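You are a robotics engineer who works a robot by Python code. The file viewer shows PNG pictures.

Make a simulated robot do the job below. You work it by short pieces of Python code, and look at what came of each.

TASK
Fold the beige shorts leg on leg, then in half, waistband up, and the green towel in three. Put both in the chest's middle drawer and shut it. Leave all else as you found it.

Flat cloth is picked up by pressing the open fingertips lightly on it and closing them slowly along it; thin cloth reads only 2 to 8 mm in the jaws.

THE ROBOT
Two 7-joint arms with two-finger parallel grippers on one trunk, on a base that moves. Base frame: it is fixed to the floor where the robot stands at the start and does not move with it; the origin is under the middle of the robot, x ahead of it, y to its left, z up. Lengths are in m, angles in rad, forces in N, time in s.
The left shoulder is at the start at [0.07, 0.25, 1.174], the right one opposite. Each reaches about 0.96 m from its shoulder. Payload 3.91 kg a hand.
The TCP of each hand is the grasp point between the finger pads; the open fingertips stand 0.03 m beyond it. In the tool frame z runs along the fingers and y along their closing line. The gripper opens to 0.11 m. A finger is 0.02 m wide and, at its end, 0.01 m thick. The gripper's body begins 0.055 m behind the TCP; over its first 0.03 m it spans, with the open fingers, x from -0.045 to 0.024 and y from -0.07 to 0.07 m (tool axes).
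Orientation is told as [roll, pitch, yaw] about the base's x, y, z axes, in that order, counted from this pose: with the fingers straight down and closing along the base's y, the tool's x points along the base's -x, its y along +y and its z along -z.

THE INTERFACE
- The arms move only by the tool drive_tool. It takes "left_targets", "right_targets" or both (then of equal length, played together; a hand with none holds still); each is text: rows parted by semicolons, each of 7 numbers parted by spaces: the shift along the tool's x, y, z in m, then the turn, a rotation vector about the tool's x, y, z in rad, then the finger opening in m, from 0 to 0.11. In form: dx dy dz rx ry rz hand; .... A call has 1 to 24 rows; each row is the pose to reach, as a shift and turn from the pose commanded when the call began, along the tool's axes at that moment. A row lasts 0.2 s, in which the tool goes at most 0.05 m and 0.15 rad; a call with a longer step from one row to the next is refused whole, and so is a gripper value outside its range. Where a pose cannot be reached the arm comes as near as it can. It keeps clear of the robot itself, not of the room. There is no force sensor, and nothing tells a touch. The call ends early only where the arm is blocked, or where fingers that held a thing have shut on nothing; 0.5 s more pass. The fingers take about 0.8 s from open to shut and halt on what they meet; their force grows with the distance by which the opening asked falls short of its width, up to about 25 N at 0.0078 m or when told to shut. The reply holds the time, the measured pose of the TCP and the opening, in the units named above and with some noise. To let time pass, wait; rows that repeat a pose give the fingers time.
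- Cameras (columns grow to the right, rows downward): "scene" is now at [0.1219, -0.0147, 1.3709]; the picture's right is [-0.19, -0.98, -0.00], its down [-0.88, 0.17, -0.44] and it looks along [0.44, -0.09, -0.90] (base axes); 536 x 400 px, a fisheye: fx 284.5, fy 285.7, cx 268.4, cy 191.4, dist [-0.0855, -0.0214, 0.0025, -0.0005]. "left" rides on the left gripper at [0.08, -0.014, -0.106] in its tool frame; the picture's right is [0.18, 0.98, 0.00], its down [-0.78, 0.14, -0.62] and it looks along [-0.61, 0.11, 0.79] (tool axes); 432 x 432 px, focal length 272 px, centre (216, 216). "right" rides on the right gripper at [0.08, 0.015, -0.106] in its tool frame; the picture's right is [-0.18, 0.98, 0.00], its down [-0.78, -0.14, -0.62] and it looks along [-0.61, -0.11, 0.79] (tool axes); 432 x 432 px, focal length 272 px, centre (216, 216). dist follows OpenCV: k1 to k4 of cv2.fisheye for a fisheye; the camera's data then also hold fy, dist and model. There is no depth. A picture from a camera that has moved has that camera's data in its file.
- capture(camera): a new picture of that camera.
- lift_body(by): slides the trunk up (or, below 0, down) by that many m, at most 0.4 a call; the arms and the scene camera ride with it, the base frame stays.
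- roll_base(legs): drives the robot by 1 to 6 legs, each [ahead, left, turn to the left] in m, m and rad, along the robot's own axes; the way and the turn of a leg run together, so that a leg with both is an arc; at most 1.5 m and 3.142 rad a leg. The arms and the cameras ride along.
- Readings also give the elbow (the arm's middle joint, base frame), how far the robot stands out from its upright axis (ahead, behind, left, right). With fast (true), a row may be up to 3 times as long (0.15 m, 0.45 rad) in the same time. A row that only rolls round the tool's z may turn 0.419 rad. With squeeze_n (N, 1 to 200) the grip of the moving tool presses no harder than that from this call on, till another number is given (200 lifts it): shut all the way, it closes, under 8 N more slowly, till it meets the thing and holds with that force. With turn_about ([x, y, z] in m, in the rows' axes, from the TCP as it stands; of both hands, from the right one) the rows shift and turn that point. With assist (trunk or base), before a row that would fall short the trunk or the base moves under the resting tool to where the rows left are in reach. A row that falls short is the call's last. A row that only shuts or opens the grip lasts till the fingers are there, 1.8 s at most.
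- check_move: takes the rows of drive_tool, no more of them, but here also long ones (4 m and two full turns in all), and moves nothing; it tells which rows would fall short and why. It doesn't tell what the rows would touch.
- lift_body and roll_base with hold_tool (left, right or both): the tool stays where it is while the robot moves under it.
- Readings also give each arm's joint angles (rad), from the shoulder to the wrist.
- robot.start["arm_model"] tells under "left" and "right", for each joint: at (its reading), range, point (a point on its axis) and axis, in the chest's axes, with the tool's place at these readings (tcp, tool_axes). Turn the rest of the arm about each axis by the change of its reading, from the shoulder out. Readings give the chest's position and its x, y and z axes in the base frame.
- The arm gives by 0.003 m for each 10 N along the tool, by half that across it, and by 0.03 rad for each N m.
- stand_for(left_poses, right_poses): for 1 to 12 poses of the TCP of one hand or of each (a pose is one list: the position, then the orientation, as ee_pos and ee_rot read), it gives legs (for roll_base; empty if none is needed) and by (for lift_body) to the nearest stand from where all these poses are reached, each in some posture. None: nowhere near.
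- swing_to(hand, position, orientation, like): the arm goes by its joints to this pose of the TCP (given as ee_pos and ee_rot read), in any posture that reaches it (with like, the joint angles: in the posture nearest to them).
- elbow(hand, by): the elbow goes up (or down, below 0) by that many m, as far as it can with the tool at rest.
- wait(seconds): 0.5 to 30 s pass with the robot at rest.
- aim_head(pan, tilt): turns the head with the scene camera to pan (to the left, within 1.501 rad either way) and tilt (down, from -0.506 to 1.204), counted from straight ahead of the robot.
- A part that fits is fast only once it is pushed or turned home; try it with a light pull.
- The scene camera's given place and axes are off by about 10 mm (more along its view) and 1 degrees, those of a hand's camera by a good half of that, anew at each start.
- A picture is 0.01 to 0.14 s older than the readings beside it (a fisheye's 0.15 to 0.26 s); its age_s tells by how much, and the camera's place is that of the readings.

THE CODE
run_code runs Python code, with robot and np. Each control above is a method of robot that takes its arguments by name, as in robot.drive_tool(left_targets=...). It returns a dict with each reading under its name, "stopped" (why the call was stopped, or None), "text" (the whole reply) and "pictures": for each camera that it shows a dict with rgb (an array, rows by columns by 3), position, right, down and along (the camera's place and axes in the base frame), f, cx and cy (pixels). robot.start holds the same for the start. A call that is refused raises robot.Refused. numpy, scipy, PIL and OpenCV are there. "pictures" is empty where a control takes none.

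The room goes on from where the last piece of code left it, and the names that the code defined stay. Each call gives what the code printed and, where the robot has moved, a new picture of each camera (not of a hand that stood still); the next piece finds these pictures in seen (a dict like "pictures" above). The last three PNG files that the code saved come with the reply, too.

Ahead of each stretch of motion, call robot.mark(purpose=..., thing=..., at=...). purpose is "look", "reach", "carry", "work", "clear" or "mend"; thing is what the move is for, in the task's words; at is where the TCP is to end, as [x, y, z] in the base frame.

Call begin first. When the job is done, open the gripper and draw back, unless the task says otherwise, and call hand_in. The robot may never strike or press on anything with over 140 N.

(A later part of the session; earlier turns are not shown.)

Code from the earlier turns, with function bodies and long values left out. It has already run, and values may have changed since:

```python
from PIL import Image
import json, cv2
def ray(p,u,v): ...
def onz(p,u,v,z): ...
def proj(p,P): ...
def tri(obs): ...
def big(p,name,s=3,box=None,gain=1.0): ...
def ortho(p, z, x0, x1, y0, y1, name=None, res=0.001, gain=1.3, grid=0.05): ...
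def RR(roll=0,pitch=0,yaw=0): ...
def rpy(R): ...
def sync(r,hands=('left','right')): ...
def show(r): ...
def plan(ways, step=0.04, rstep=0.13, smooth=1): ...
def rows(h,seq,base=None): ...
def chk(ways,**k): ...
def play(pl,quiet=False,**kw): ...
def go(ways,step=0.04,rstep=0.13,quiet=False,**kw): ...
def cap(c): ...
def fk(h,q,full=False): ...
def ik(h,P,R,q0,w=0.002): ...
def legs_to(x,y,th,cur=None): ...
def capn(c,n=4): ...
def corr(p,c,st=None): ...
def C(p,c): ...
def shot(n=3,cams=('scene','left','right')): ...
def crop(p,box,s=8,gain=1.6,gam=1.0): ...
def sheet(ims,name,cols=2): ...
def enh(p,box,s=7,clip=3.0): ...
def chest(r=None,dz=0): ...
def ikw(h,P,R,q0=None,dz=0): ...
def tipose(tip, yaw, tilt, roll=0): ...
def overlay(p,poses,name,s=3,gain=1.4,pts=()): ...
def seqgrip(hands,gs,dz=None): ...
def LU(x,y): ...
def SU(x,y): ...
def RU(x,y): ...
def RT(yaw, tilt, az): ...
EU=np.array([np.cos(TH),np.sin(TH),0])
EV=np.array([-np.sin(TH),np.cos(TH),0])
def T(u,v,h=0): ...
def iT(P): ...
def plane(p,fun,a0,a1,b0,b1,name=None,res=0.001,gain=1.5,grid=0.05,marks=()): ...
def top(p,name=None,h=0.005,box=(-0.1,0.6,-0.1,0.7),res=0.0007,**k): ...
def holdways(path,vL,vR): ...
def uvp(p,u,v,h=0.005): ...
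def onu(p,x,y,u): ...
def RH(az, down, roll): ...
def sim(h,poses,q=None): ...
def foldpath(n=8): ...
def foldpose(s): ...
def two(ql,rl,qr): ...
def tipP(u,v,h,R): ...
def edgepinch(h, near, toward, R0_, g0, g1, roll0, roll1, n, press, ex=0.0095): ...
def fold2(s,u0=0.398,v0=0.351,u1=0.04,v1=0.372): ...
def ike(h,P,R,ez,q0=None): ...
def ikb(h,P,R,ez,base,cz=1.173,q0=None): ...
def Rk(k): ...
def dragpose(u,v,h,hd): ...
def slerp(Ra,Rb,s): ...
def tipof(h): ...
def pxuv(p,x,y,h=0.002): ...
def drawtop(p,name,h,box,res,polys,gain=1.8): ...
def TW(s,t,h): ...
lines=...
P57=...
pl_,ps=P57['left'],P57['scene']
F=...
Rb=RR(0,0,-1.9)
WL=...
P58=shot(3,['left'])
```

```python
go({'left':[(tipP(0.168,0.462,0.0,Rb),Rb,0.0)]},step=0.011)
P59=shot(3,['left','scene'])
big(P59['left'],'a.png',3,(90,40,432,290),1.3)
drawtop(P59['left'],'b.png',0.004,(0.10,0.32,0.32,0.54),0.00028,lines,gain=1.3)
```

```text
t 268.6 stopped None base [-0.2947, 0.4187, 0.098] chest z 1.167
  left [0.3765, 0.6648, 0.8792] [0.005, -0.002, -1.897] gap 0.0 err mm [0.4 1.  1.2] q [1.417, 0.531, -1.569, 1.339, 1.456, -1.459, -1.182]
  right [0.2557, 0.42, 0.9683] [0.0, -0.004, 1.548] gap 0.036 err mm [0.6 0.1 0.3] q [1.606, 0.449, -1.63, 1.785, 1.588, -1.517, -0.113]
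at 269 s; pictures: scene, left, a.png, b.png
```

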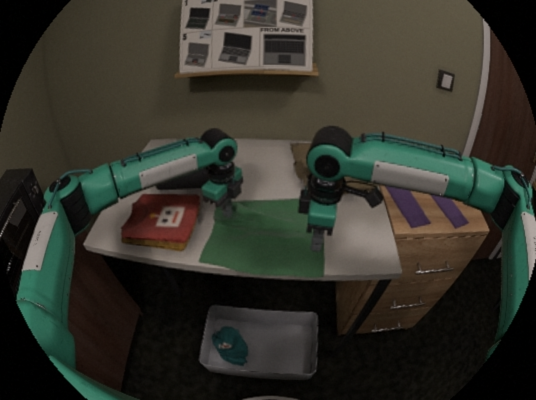

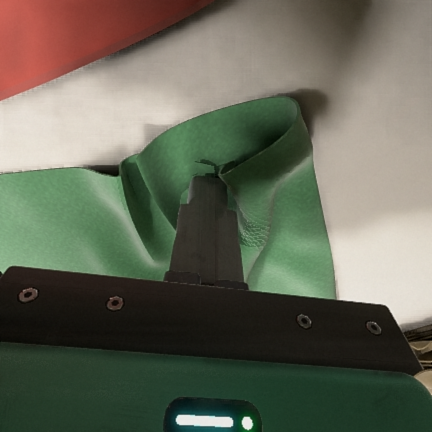

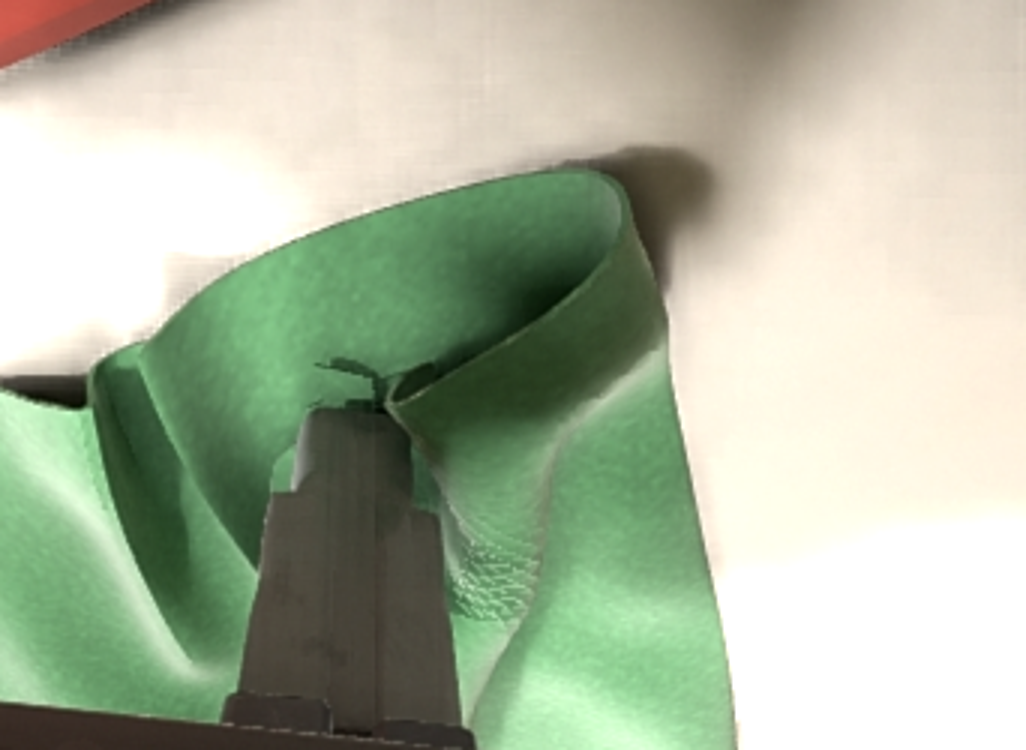

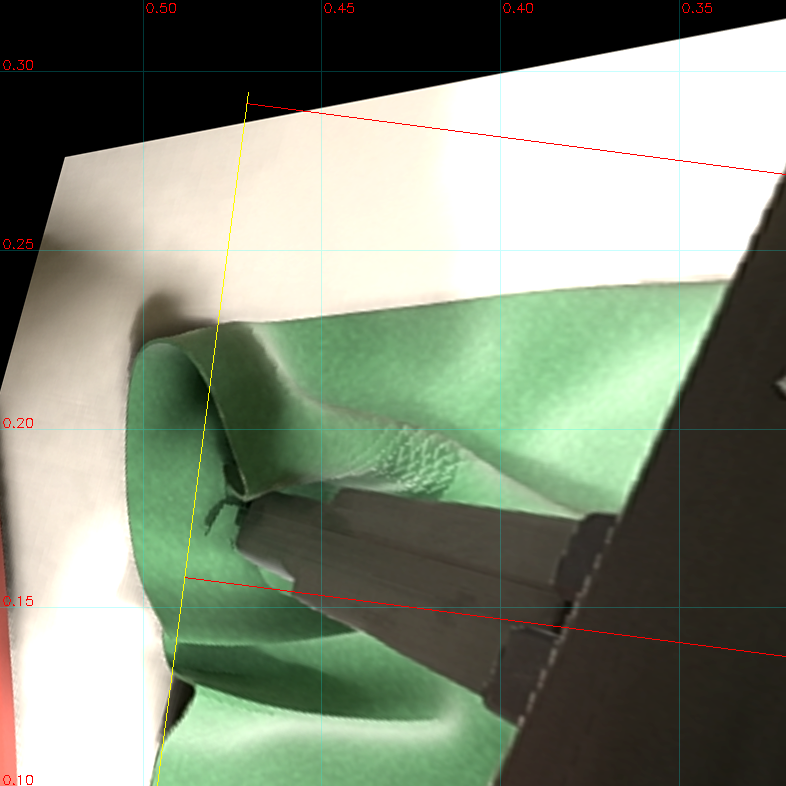

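```python
robot.mark(purpose='mend',thing='green towel',at=[float(x) for x in tipP(0.224,0.4365,0.0,Rb)])
go({'left':[(tipP(0.224,0.4365,0.0,Rb),Rb,0.0)]},step=0.012,quiet=True)
P60=shot(3,['left','scene'])
go({'left':[(tipP(0.221,0.438,0.02,Rb),Rb,0.0),(tipP(0.212,0.445,0.05,Rb),Rb,0.03)]},step=0.02)
P61=shot(4,['left','scene'])
big(P61['left'],'a.png',5,(140,50,360,240),1.4)
drawtop(P61['scene'],'b.png',0.004,(-0.06,0.36,0.10,0.58),0.0005,lines,gain=1.8)
```

```text
t 271.5 stopped None base [-0.2947, 0.4186, 0.098] chest z 1.1664
  left [0.4225, 0.6522, 0.9286] [0.003, 0.0, -1.897] gap 0.0299 err mm [0.8 0.5 0.6] q [1.491, 0.421, -1.546, 1.145, 1.504, -1.527, -1.271]
  right [0.2558, 0.4197, 0.9683] [0.0, -0.004, 1.548] gap 0.036 err mm [ 0.7 -0.2  0.3] q [1.606, 0.449, -1.628, 1.787, 1.588, -1.517, -0.113]
at 272 s; pictures: scene, left, a.png, b.png
```

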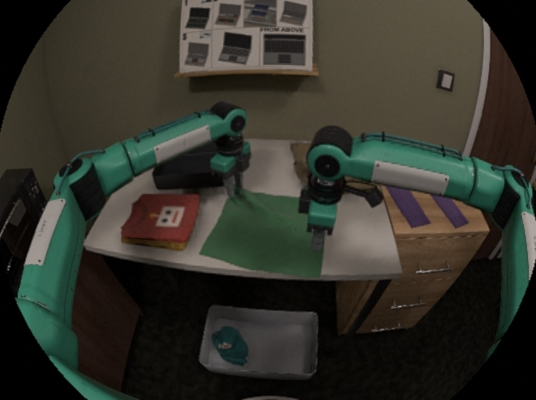

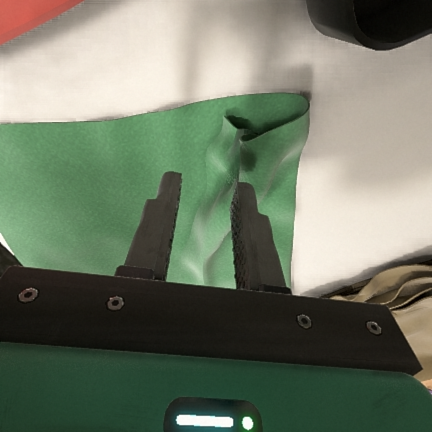

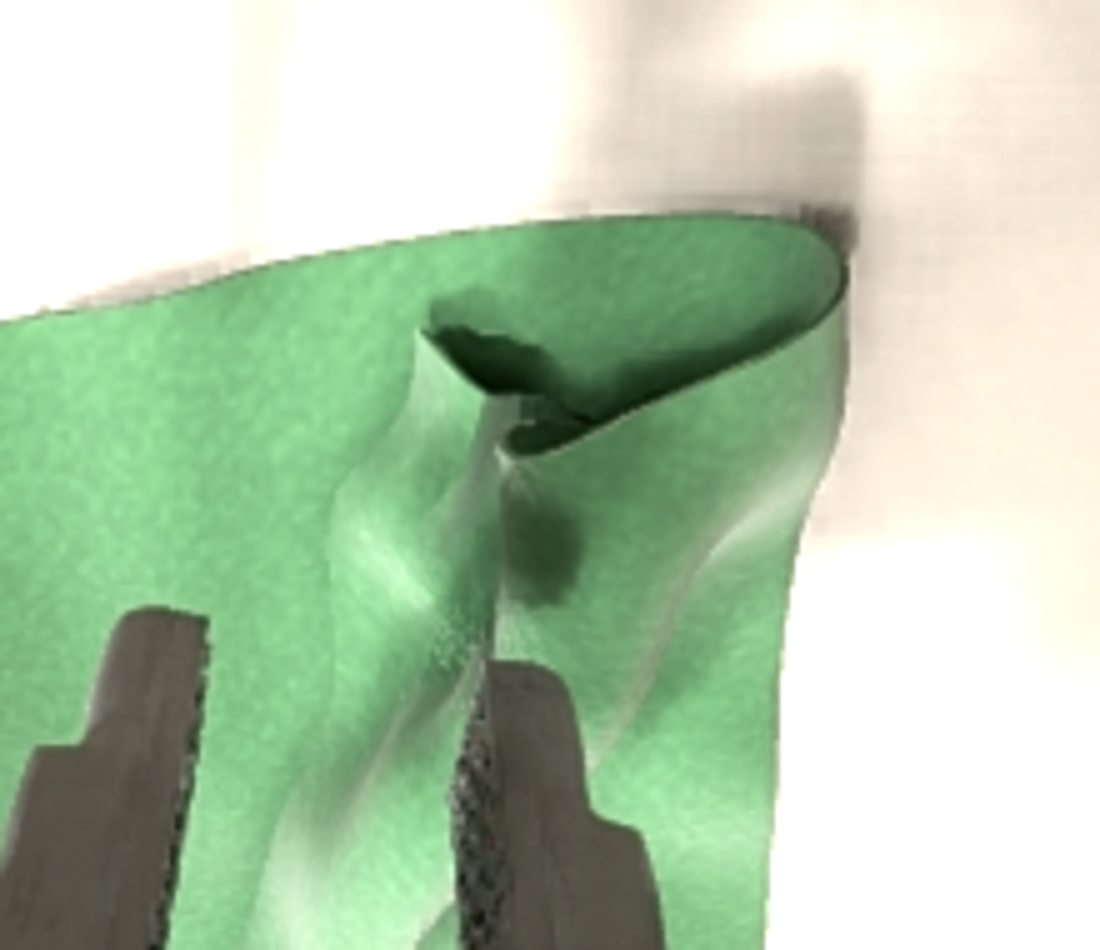

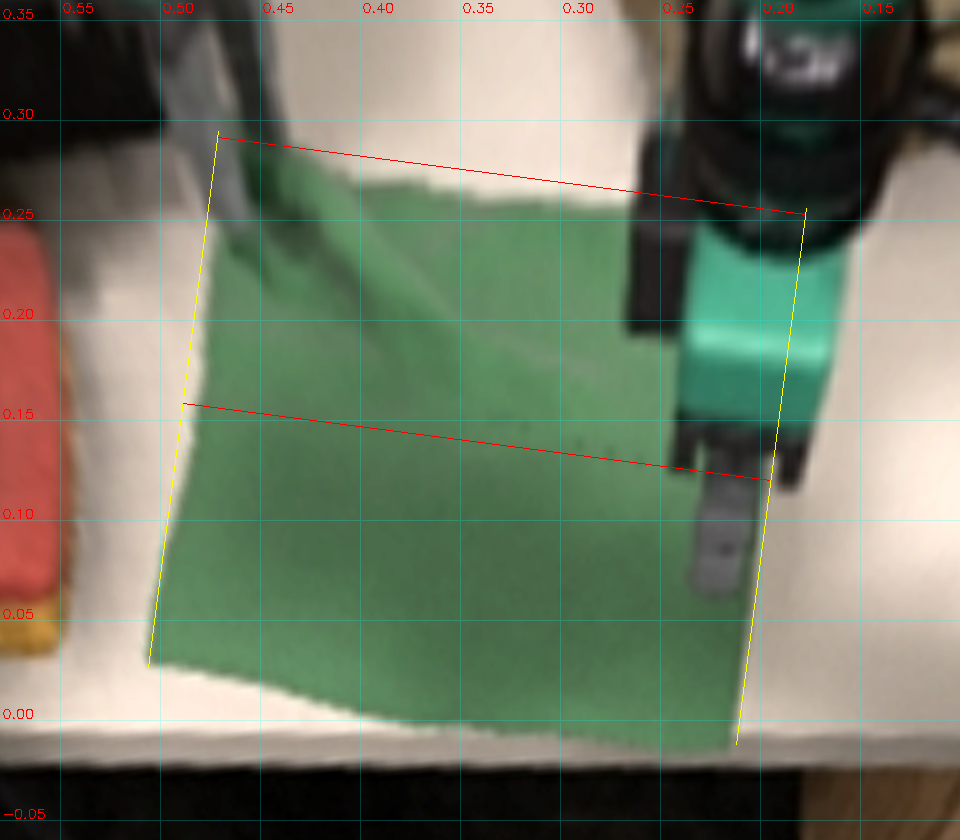

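```python
pl_=P61['left']
F={'corner':(422,328),'crest':(495,394),'valley':(595,418),'overhang':(500,450),'edge1':(335,500),'edge2':(330,690),'edge3':(275,840),'bump':(430,610),'dimple':(455,650),'fold':(845,270)}
for k,(x,y) in F.items():
    print(k,[pxuv(pl_,140+x/5-0.5,50+y/5-0.5,h)[:2] for h in (0.003,0.01,0.025)])
drawtop(pl_,'a.png',0.006,(0.16,0.30,0.36,0.50),0.00016,lines,gain=1.3)
big(P61['scene'],'b.png',18,(218,178,278,225),2.4)
```

```text
corner [array([0.2324, 0.4686]), array([0.2328, 0.4708]), array([0.2337, 0.4756])]
crest [array([0.2397, 0.4574]), array([0.2398, 0.4601]), array([0.2401, 0.4659])]
valley [array([0.2521, 0.4506]), array([0.2517, 0.4535]), array([0.251 , 0.4598])]
overhang [array([0.2387, 0.4496]), array([0.2388, 0.4526]), array([0.2392, 0.4589])]
edge1 [array([0.2146, 0.4486]), array([0.2157, 0.4516]), array([0.218 , 0.4581])]
edge2 [array([0.2047, 0.4185]), array([0.2062, 0.4227]), array([0.2093, 0.4317])]
edge3 [array([0.187 , 0.3923]), array([0.1892, 0.3975]), array([0.1938, 0.4087])]
bump [array([0.2232, 0.428 ]), array([0.224 , 0.4318]), array([0.2256, 0.44  ])]
dimple [array([0.2252, 0.4203]), array([0.2259, 0.4244]), array([0.2273, 0.4332])]
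fold [array([0.2861, 0.4612]), array([0.2844, 0.4637]), array([0.2808, 0.4691])]
at 272 s; pictures: a.png, b.png
```

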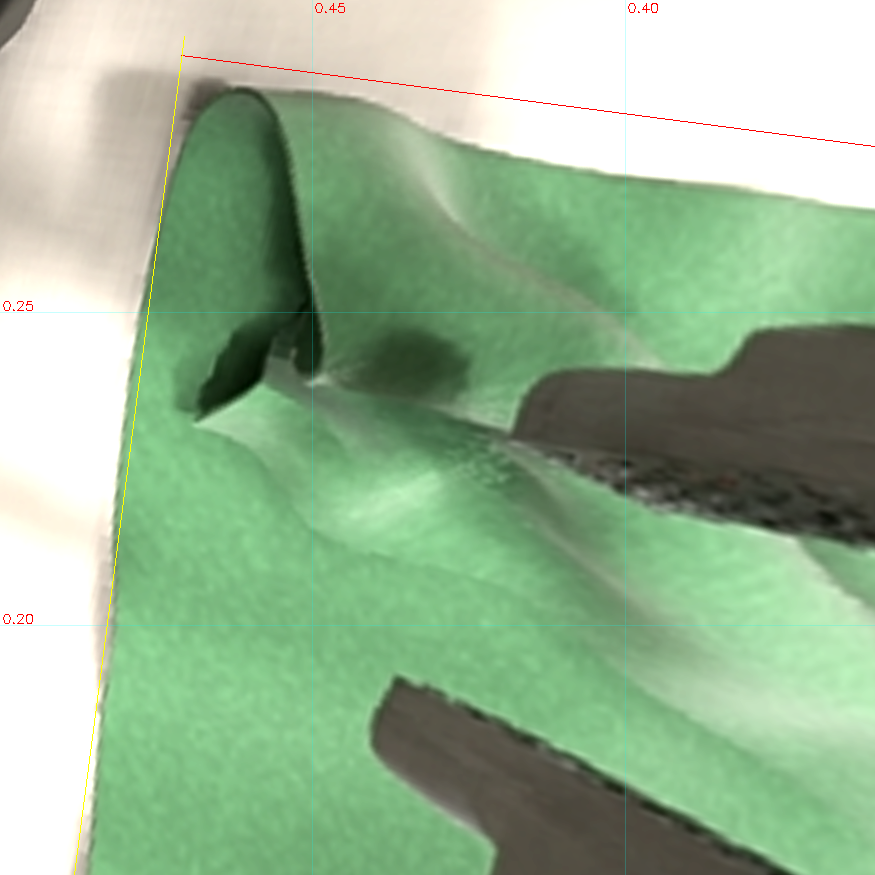

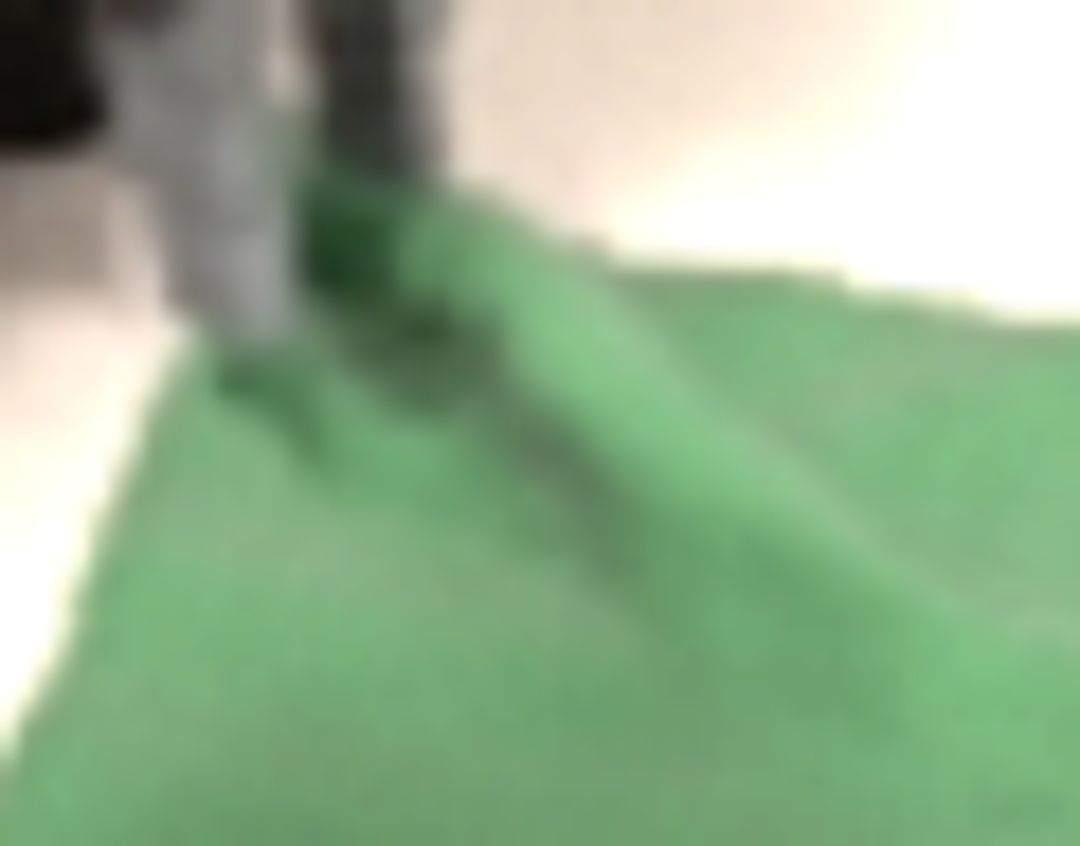

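```python
nn=np.array([0.78,-0.626]); M=np.array([0.221,0.456]); N3=EU*nn[0]+EV*nn[1]
yawb=np.arctan2(N3[1],N3[0])-np.pi/2; Rb2=RR(0,0,yawb); print(yawb)
def farp(d,h,g=0.026,R=Rb2): q=M+(d-g/2)*nn; return (tipP(q[0],q[1],h,R),R,g)
robot.mark(purpose='mend',thing='green towel',at=[float(x) for x in farp(0.015,0.002)[0]])
go({'left':[farp(0.0,0.026),farp(0.002,0.013),farp(0.014,0.011),farp(0.015,0.003)]},step=[0.02,0.013,0.012,0.008])
P62=shot(4,['left'])
big(P62['left'],'a.png',6,(130,90,310,250),1.4)
```

```text
-2.1370987917967366
t 273.0 stopped None base [-0.2947, 0.4187, 0.098] chest z 1.1664
  left [0.4318, 0.6636, 0.8811] [0.003, 0.0, -2.136] gap 0.0267 err mm [0.7 1.1 0.1] q [1.426, 0.403, -1.553, 1.07, 1.47, -1.466, -1.564]
  right [0.2558, 0.42, 0.9682] [0.0, -0.004, 1.548] gap 0.036 err mm [0.7 0.1 0.2] q [1.606, 0.449, -1.628, 1.787, 1.588, -1.517, -0.113]
at 273 s; pictures: scene, left, a.png
```

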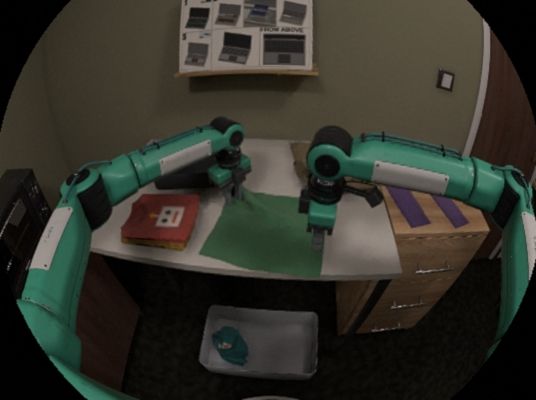

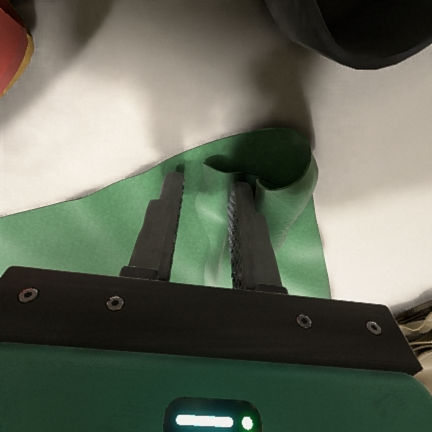

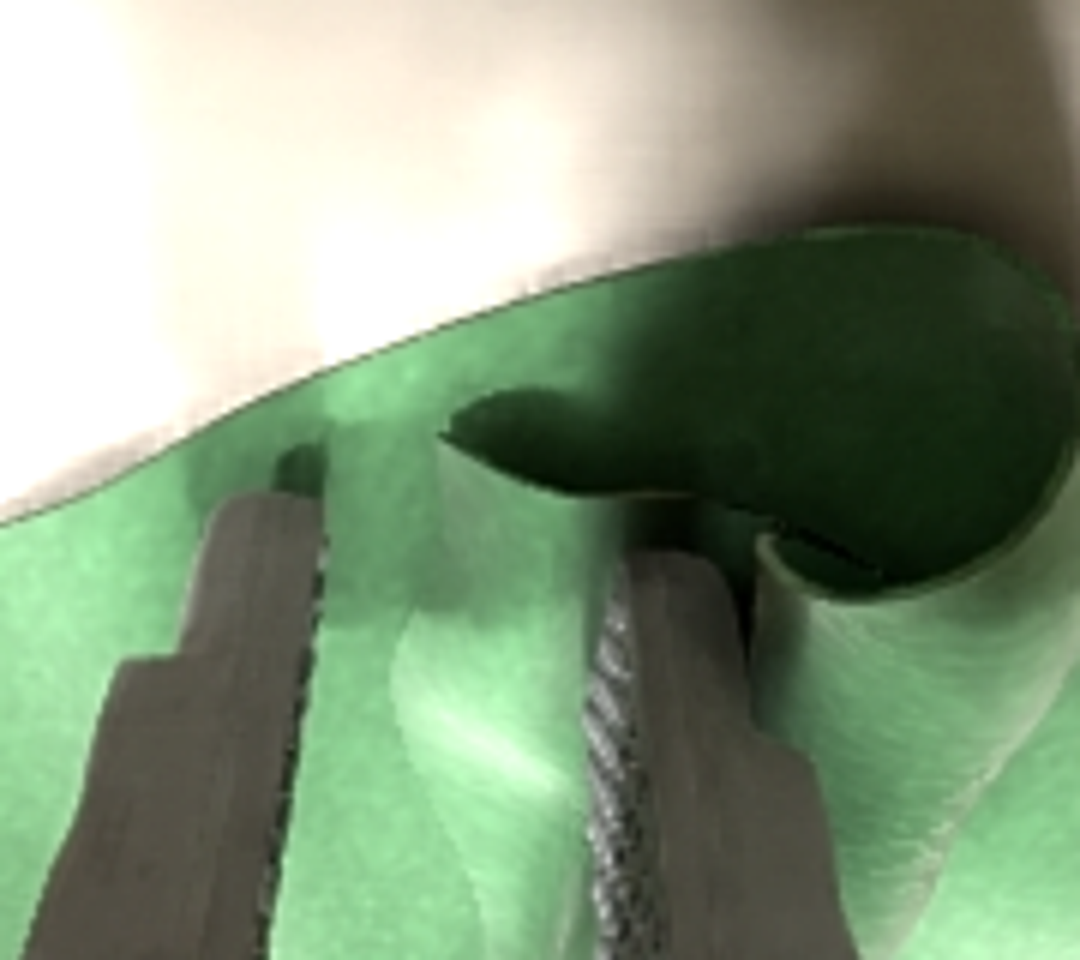

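```python
seq=[farp(0.015,0.002,g) for g in (0.022,0.018,0.014)]+[(farp(0.015,0.002,0.006)[0],Rb2,0.0),(farp(0.015,0.002,0.004)[0],Rb2,0.0)]
play({'left':seq})
P63=shot(4,['left'])
big(P63['left'],'a.png',6,(130,90,310,250),1.4)
```

```text
t 274.4 stopped None base [-0.2947, 0.4187, 0.098] chest z 1.1664
  left [0.4418, 0.6573, 0.8815] [0.0, -0.005, -2.136] gap 0.0023 err mm [1.4 0.7 1.5] q [1.426, 0.365, -1.546, 1.005, 1.473, -1.471, -1.59]
  right [0.2558, 0.4197, 0.9682] [0.0, -0.004, 1.548] gap 0.036 err mm [ 0.7 -0.2  0.2] q [1.606, 0.449, -1.628, 1.785, 1.588, -1.517, -0.113]
at 274 s; pictures: scene, left, a.png
```

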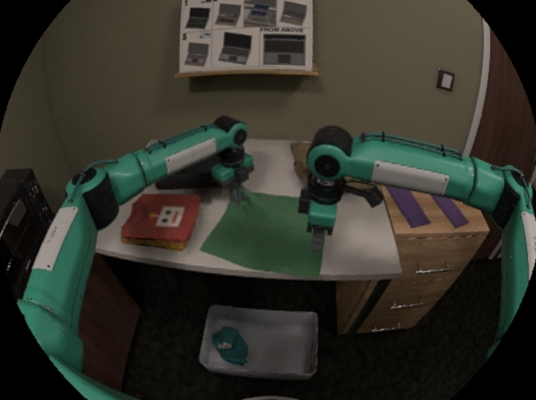

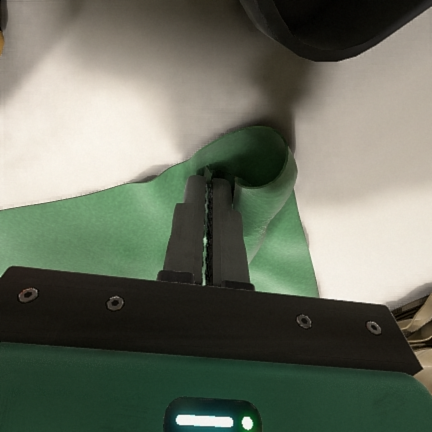

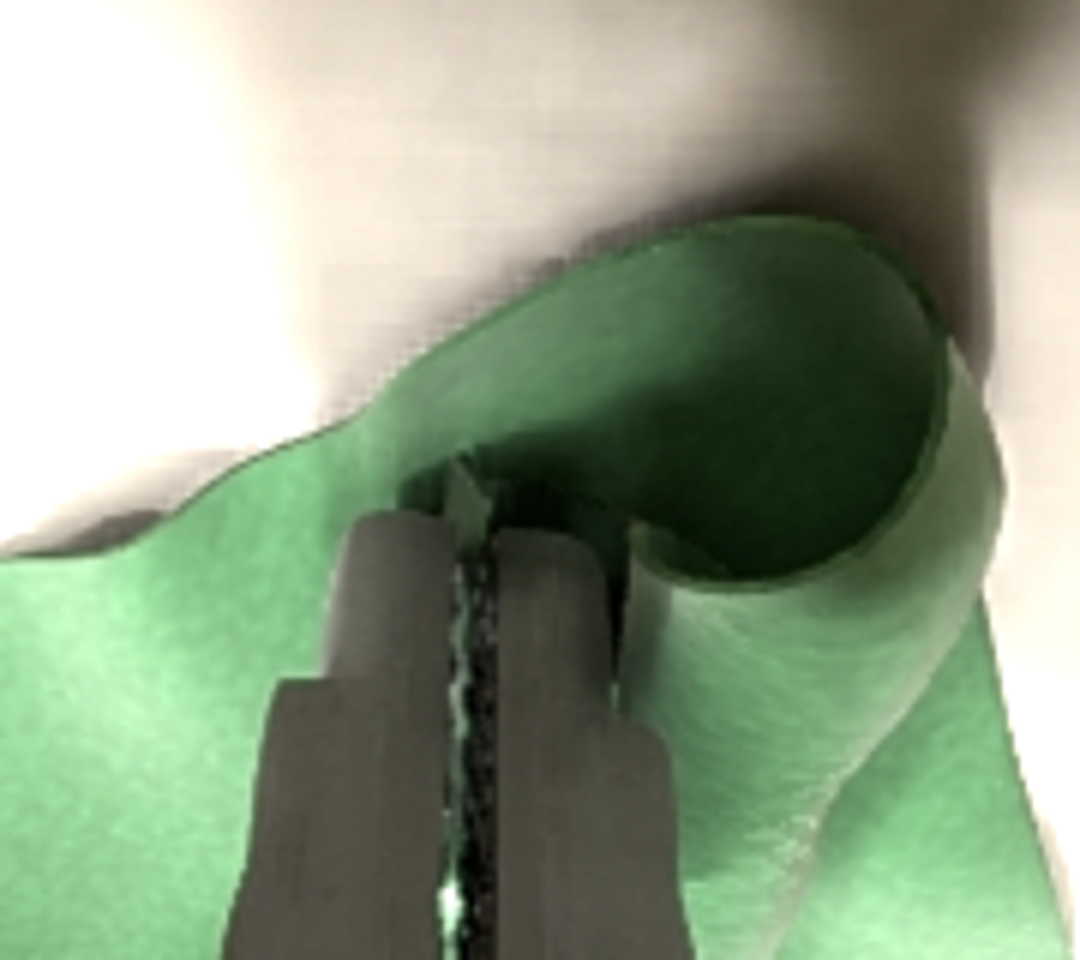

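```python
c0=iT(tipof('left')); print(c0)
go({'left':[(tipP(c0[0]-0.002,c0[1]+0.001,0.014,Rb2),Rb2,0.0),(tipP(c0[0]-0.014,c0[1]+0.006,0.024,Rb2),Rb2,0.0)]},step=0.012)
P64=shot(4,['left','scene'])
big(P64['left'],'a.png',5,(110,70,330,260),1.4)
drawtop(P64['scene'],'b.png',0.004,(-0.06,0.36,0.10,0.58),0.0005,lines,gain=1.8)
```

```text
[0.2311 0.4479 0.002 ]
t 275.4 stopped None base [-0.2947, 0.4186, 0.098] chest z 1.1656
  left [0.4263, 0.6621, 0.9025] [0.002, -0.003, -2.136] gap 0.0023 err mm [0.5 1.  0.5] q [1.464, 0.421, -1.566, 1.11, 1.501, -1.489, -1.541]
  right [0.2558, 0.4199, 0.9683] [0.0, -0.004, 1.548] gap 0.036 err mm [0.7 0.  0.3] q [1.607, 0.449, -1.628, 1.787, 1.59, -1.518, -0.113]
at 276 s; pictures: scene, left, a.png, b.png
```

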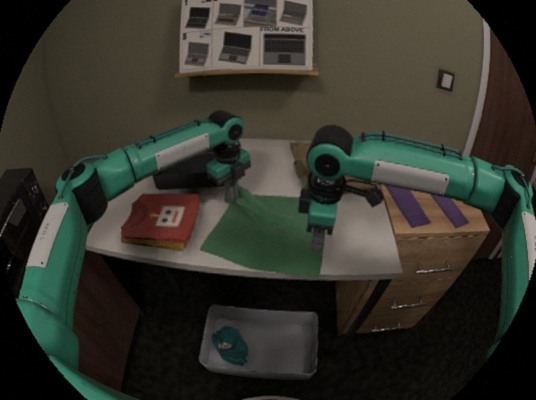

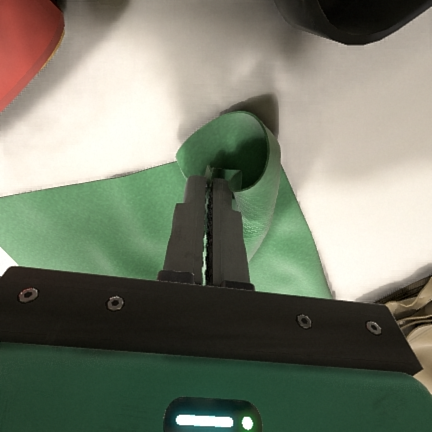

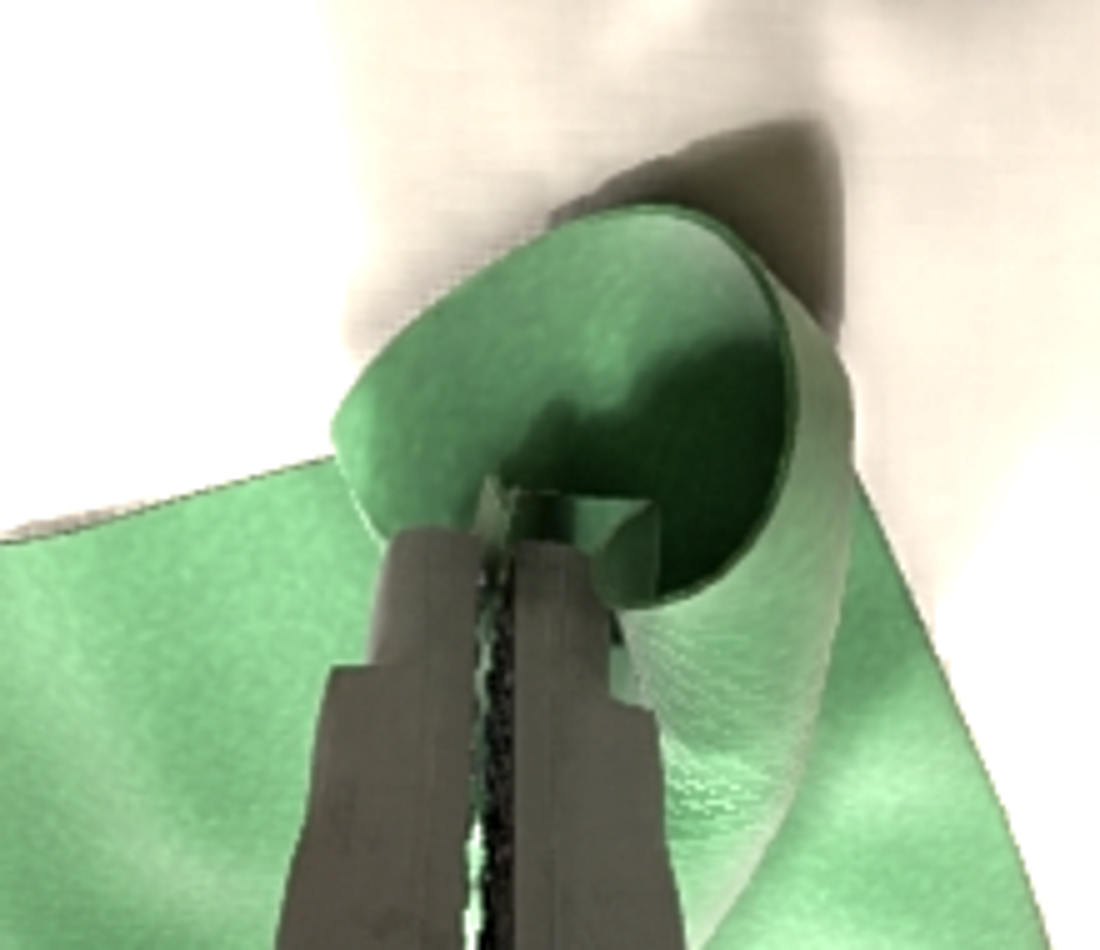

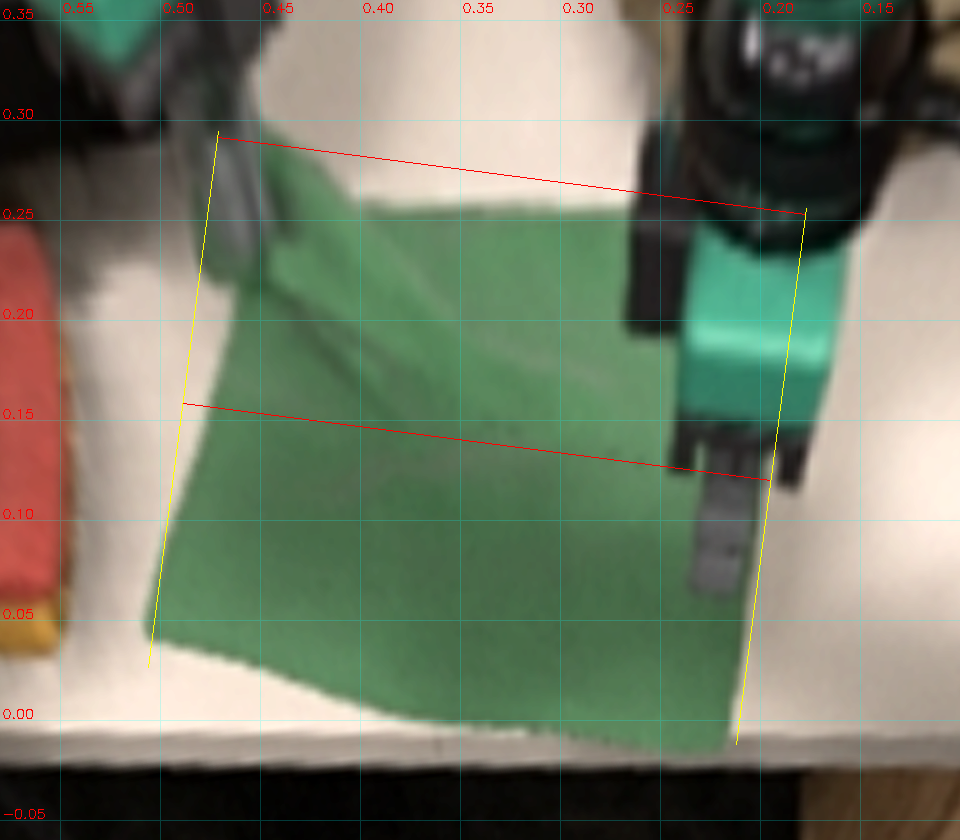

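```python
robot.mark(purpose='mend',thing='green towel',at=[float(x) for x in tipP(0.222,0.458,0.008,Rb2)])
go({'left':[(tipP(0.232,0.452,0.016,Rb2),Rb2,0.0),(tipP(0.226,0.458,0.008,Rb2),Rb2,0.0)]},step=0.012,quiet=True)
play({'left':[(tipP(0.226,0.458,0.008,Rb2),Rb2,0.022),(tipP(0.222,0.460,0.02,Rb2),Rb2,0.024),(tipP(0.218,0.455,0.045,Rb2),Rb2,0.03)]})
P65=shot(4,['left','scene'])
big(P65['left'],'a.png',5,(110,60,330,250),1.4)
drawtop(P65['scene'],'b.png',0.004,(-0.06,0.36,0.10,0.58),0.0005,lines,gain=1.8)
```

```text
t 278.2 stopped None base [-0.2947, 0.4187, 0.098] chest z 1.1656
  left [0.4275, 0.6626, 0.9234] [0.005, 0.0, -2.136] gap 0.0304 err mm [1.  0.3 0.4] q [1.482, 0.426, -1.539, 1.121, 1.497, -1.522, -1.539]
  right [0.2559, 0.4198, 0.9682] [0.0, -0.004, 1.548] gap 0.036 err mm [ 0.8 -0.1  0.2] q [1.607, 0.449, -1.628, 1.787, 1.59, -1.518, -0.113]
at 278 s; pictures: scene, left, a.png, b.png
```

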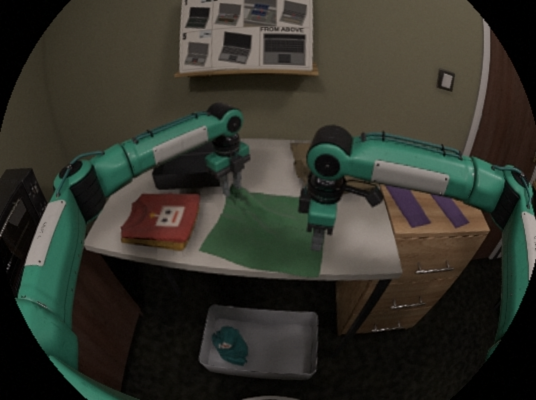

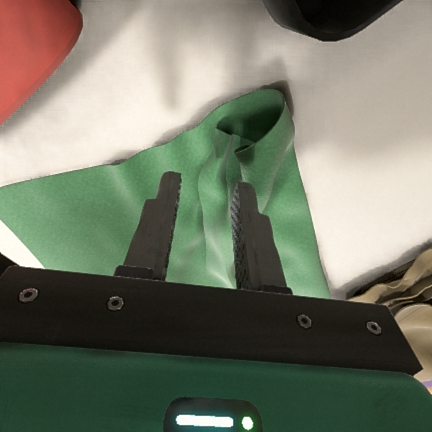

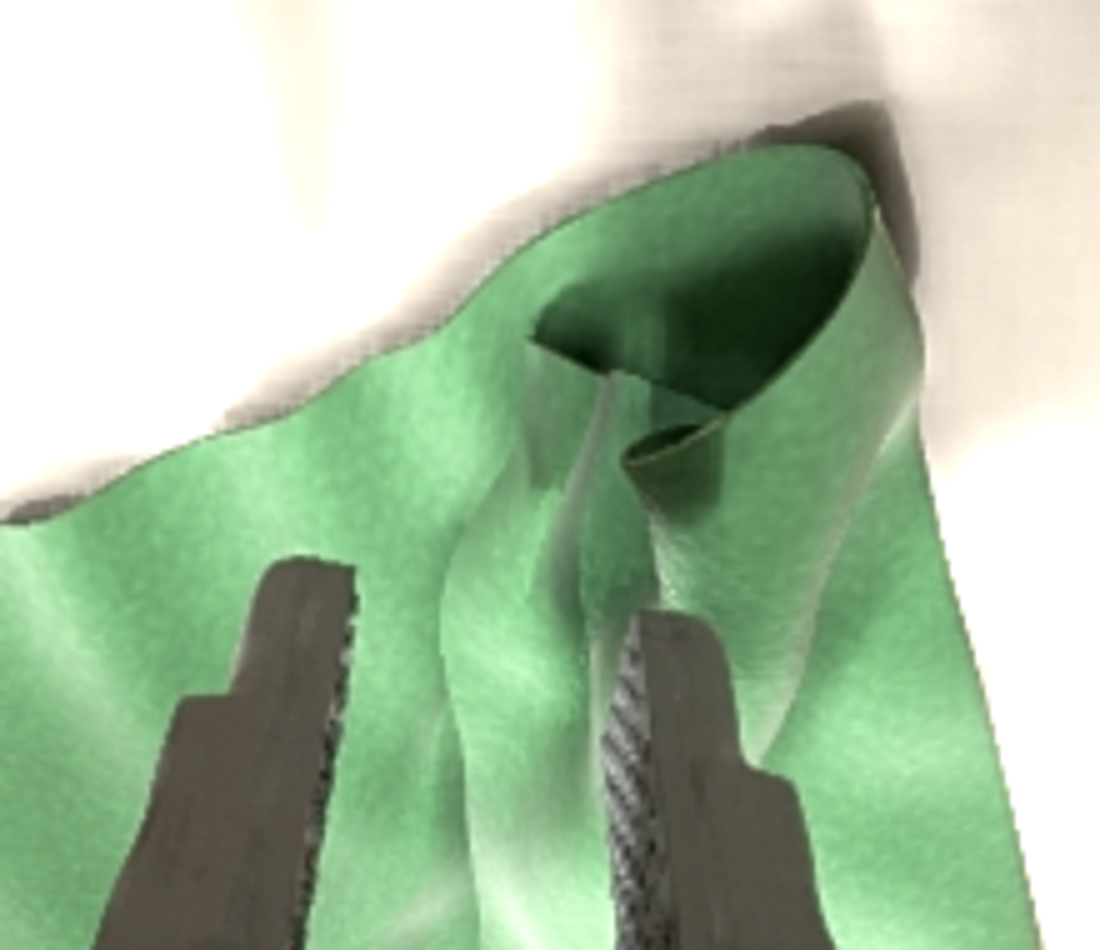

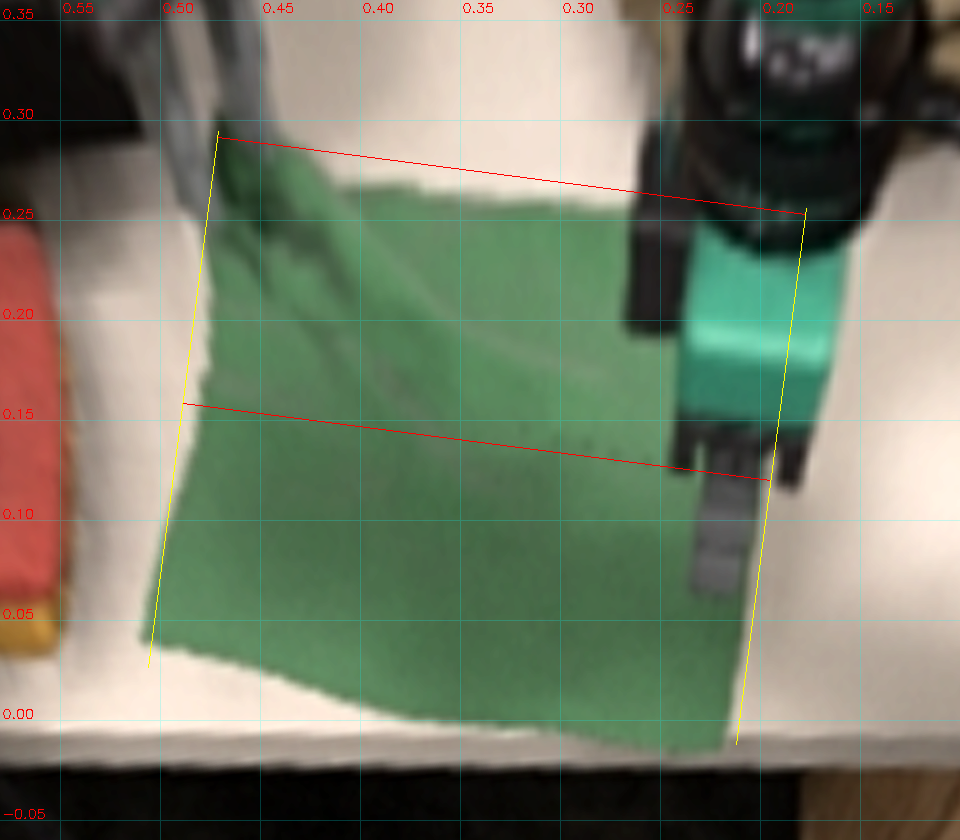

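```python
P66=shot(10,['left'])
def st(p,box,s,lo=None,hi=None,gam=0.7):
    a=p['rgb'][box[1]:box[3],box[0]:box[2]].astype(np.float32)
    a=cv2.resize(a,None,fx=s,fy=s,interpolation=cv2.INTER_CUBIC); g=a[...,1]
    lo=np.percentile(g,0.5) if lo is None else lo; hi=np.percentile(g,97) if hi is None else hi
    return Image.fromarray((np.clip((a-lo*0.5)/(hi-lo*0.5),0,1)**gam*255).astype(np.uint8))
st(P66['left'],(190,105,270,185),13).save('a.png')
sheet([st(P64['left'],(180,140,260,210),9),st(P58['left'],(175,140,255,210),9),st(P63['left'],(180,140,260,210),9),st(P62['left'],(180,140,260,210),9)],'b.png')
```

```text
at 278 s; pictures: a.png, b.png
```

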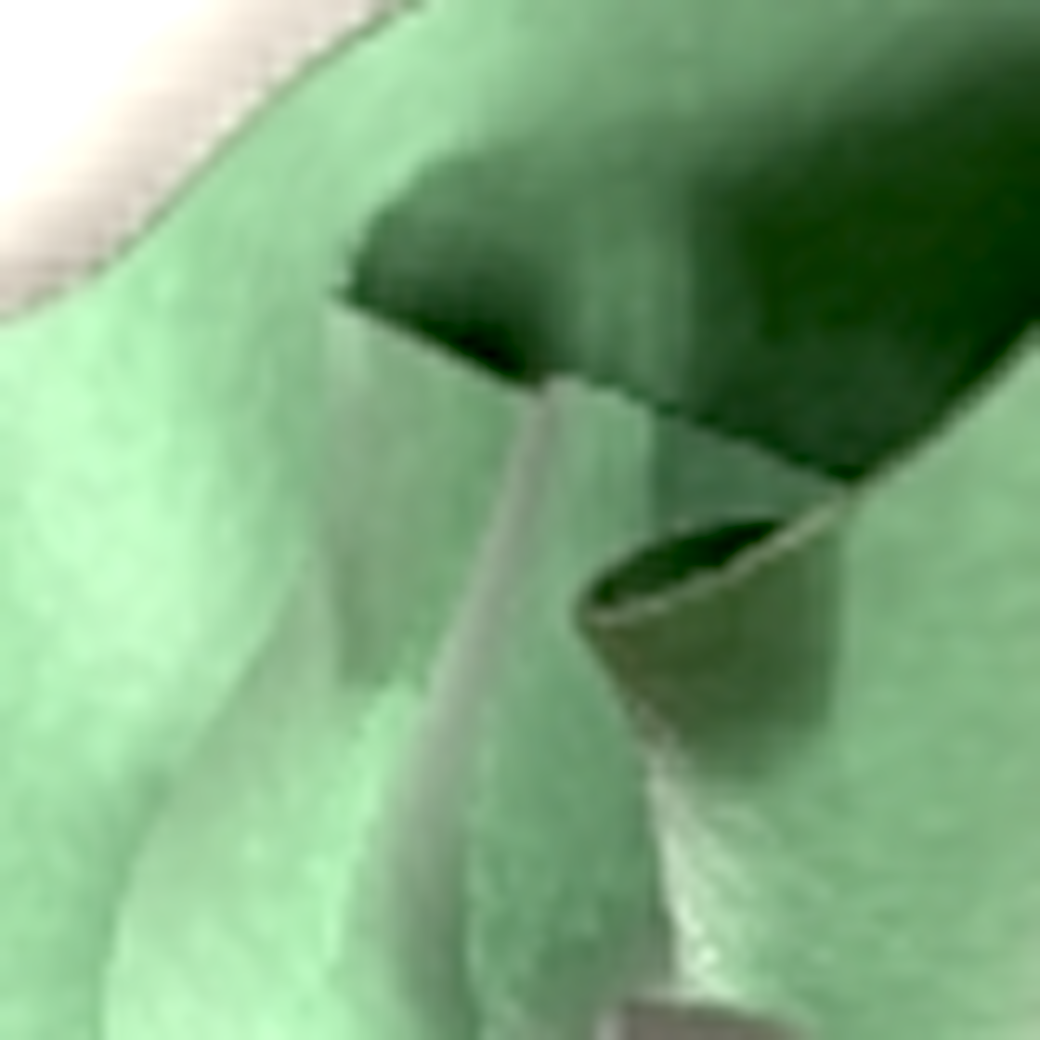

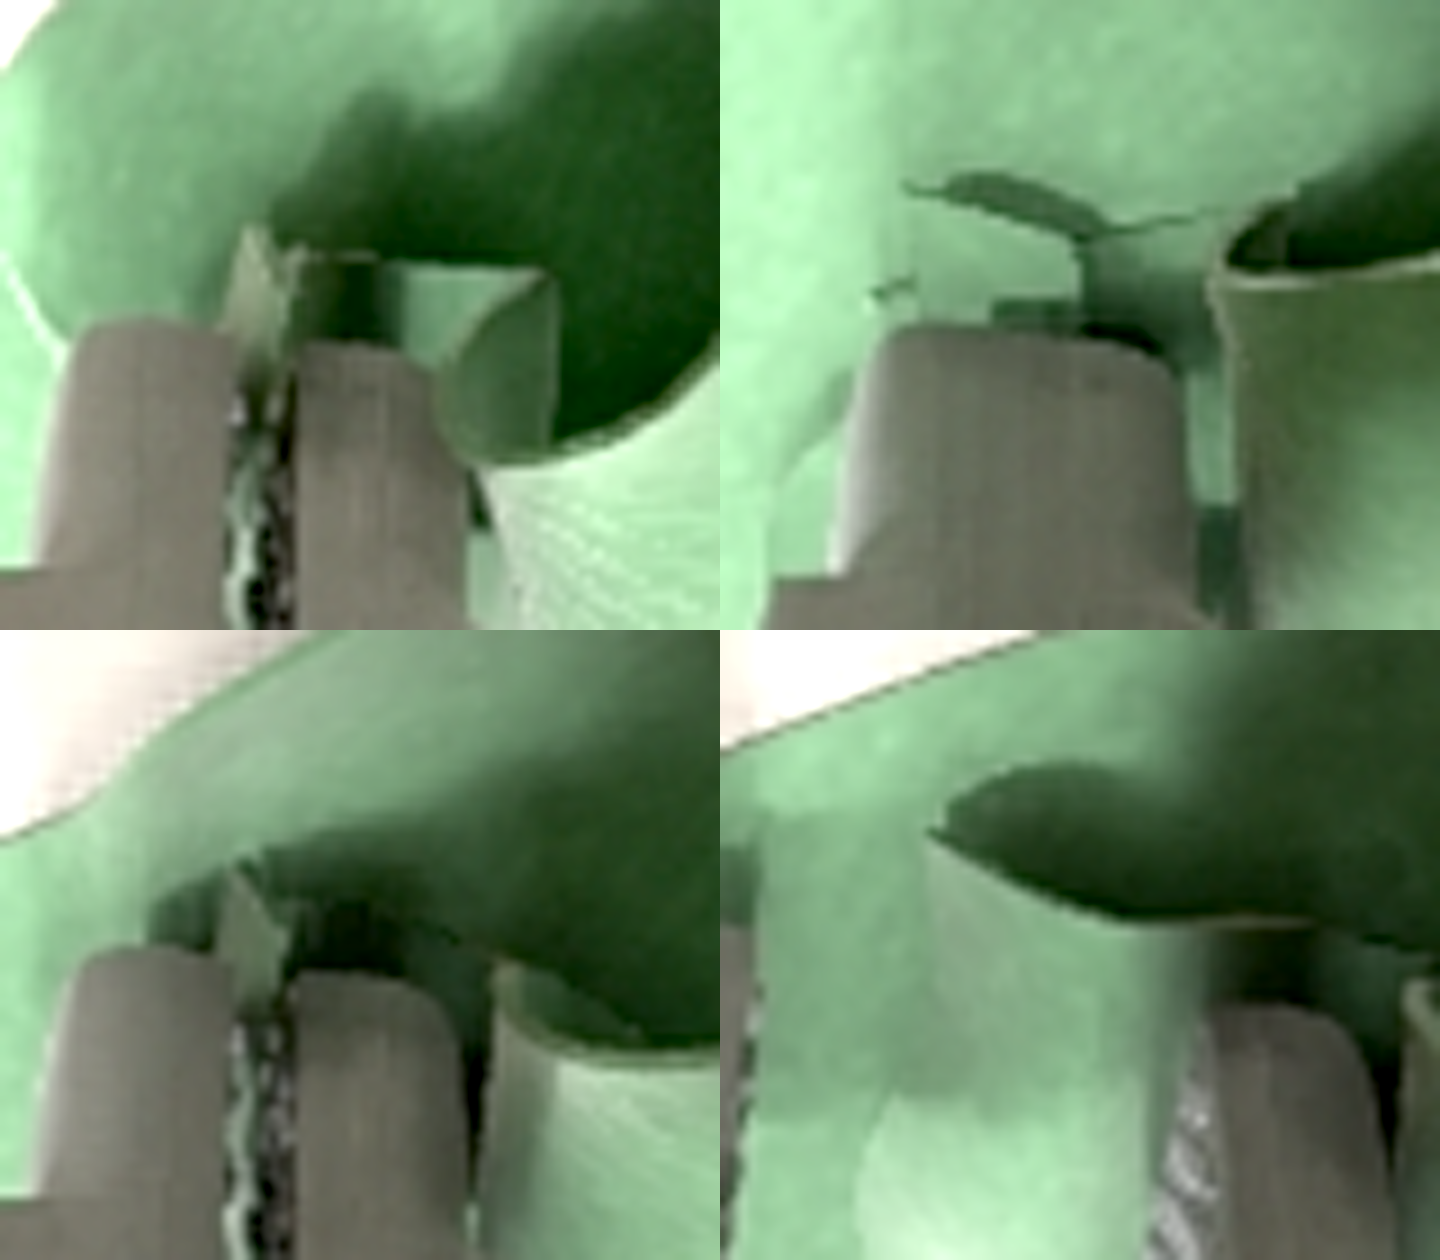

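```python
pl_=P66['left']
F={'corner':(335,295),'crest':(550,390),'nose':(580,615),'nose2':(680,950),'under':(855,485)}
for k,(x,y) in F.items():
    print(k,[pxuv(pl_,190+x/13-0.5,105+y/13-0.5,h)[:2] for h in (0.004,0.012,0.025,0.035)])
big(P65['scene'],'b.png',18,(212,170,272,220),2.4)
drawtop(pl_,'a.png',0.022,(0.16,0.30,0.36,0.50),0.00016,lines,gain=1.3)
print(np.round(iT(np.array(pl_['position'])),3))
```

```text
corner [array([0.2356, 0.4708]), array([0.237 , 0.4734]), array([0.2394, 0.4776]), array([0.2411, 0.4808])]
crest [array([0.2428, 0.4612]), array([0.2438, 0.4642]), array([0.2456, 0.4691]), array([0.247 , 0.4729])]
nose [array([0.2385, 0.4495]), array([0.2398, 0.453 ]), array([0.2419, 0.4588]), array([0.2435, 0.4633])]
nose2 [array([0.2343, 0.4285]), array([0.2358, 0.4331]), array([0.2382, 0.4404]), array([0.24  , 0.4461])]
under [array([0.2542, 0.449 ]), array([0.2548, 0.4525]), array([0.2557, 0.4584]), array([0.2564, 0.4628])]
[0.267 0.527 0.178]
at 278 s; pictures: b.png, a.png
```

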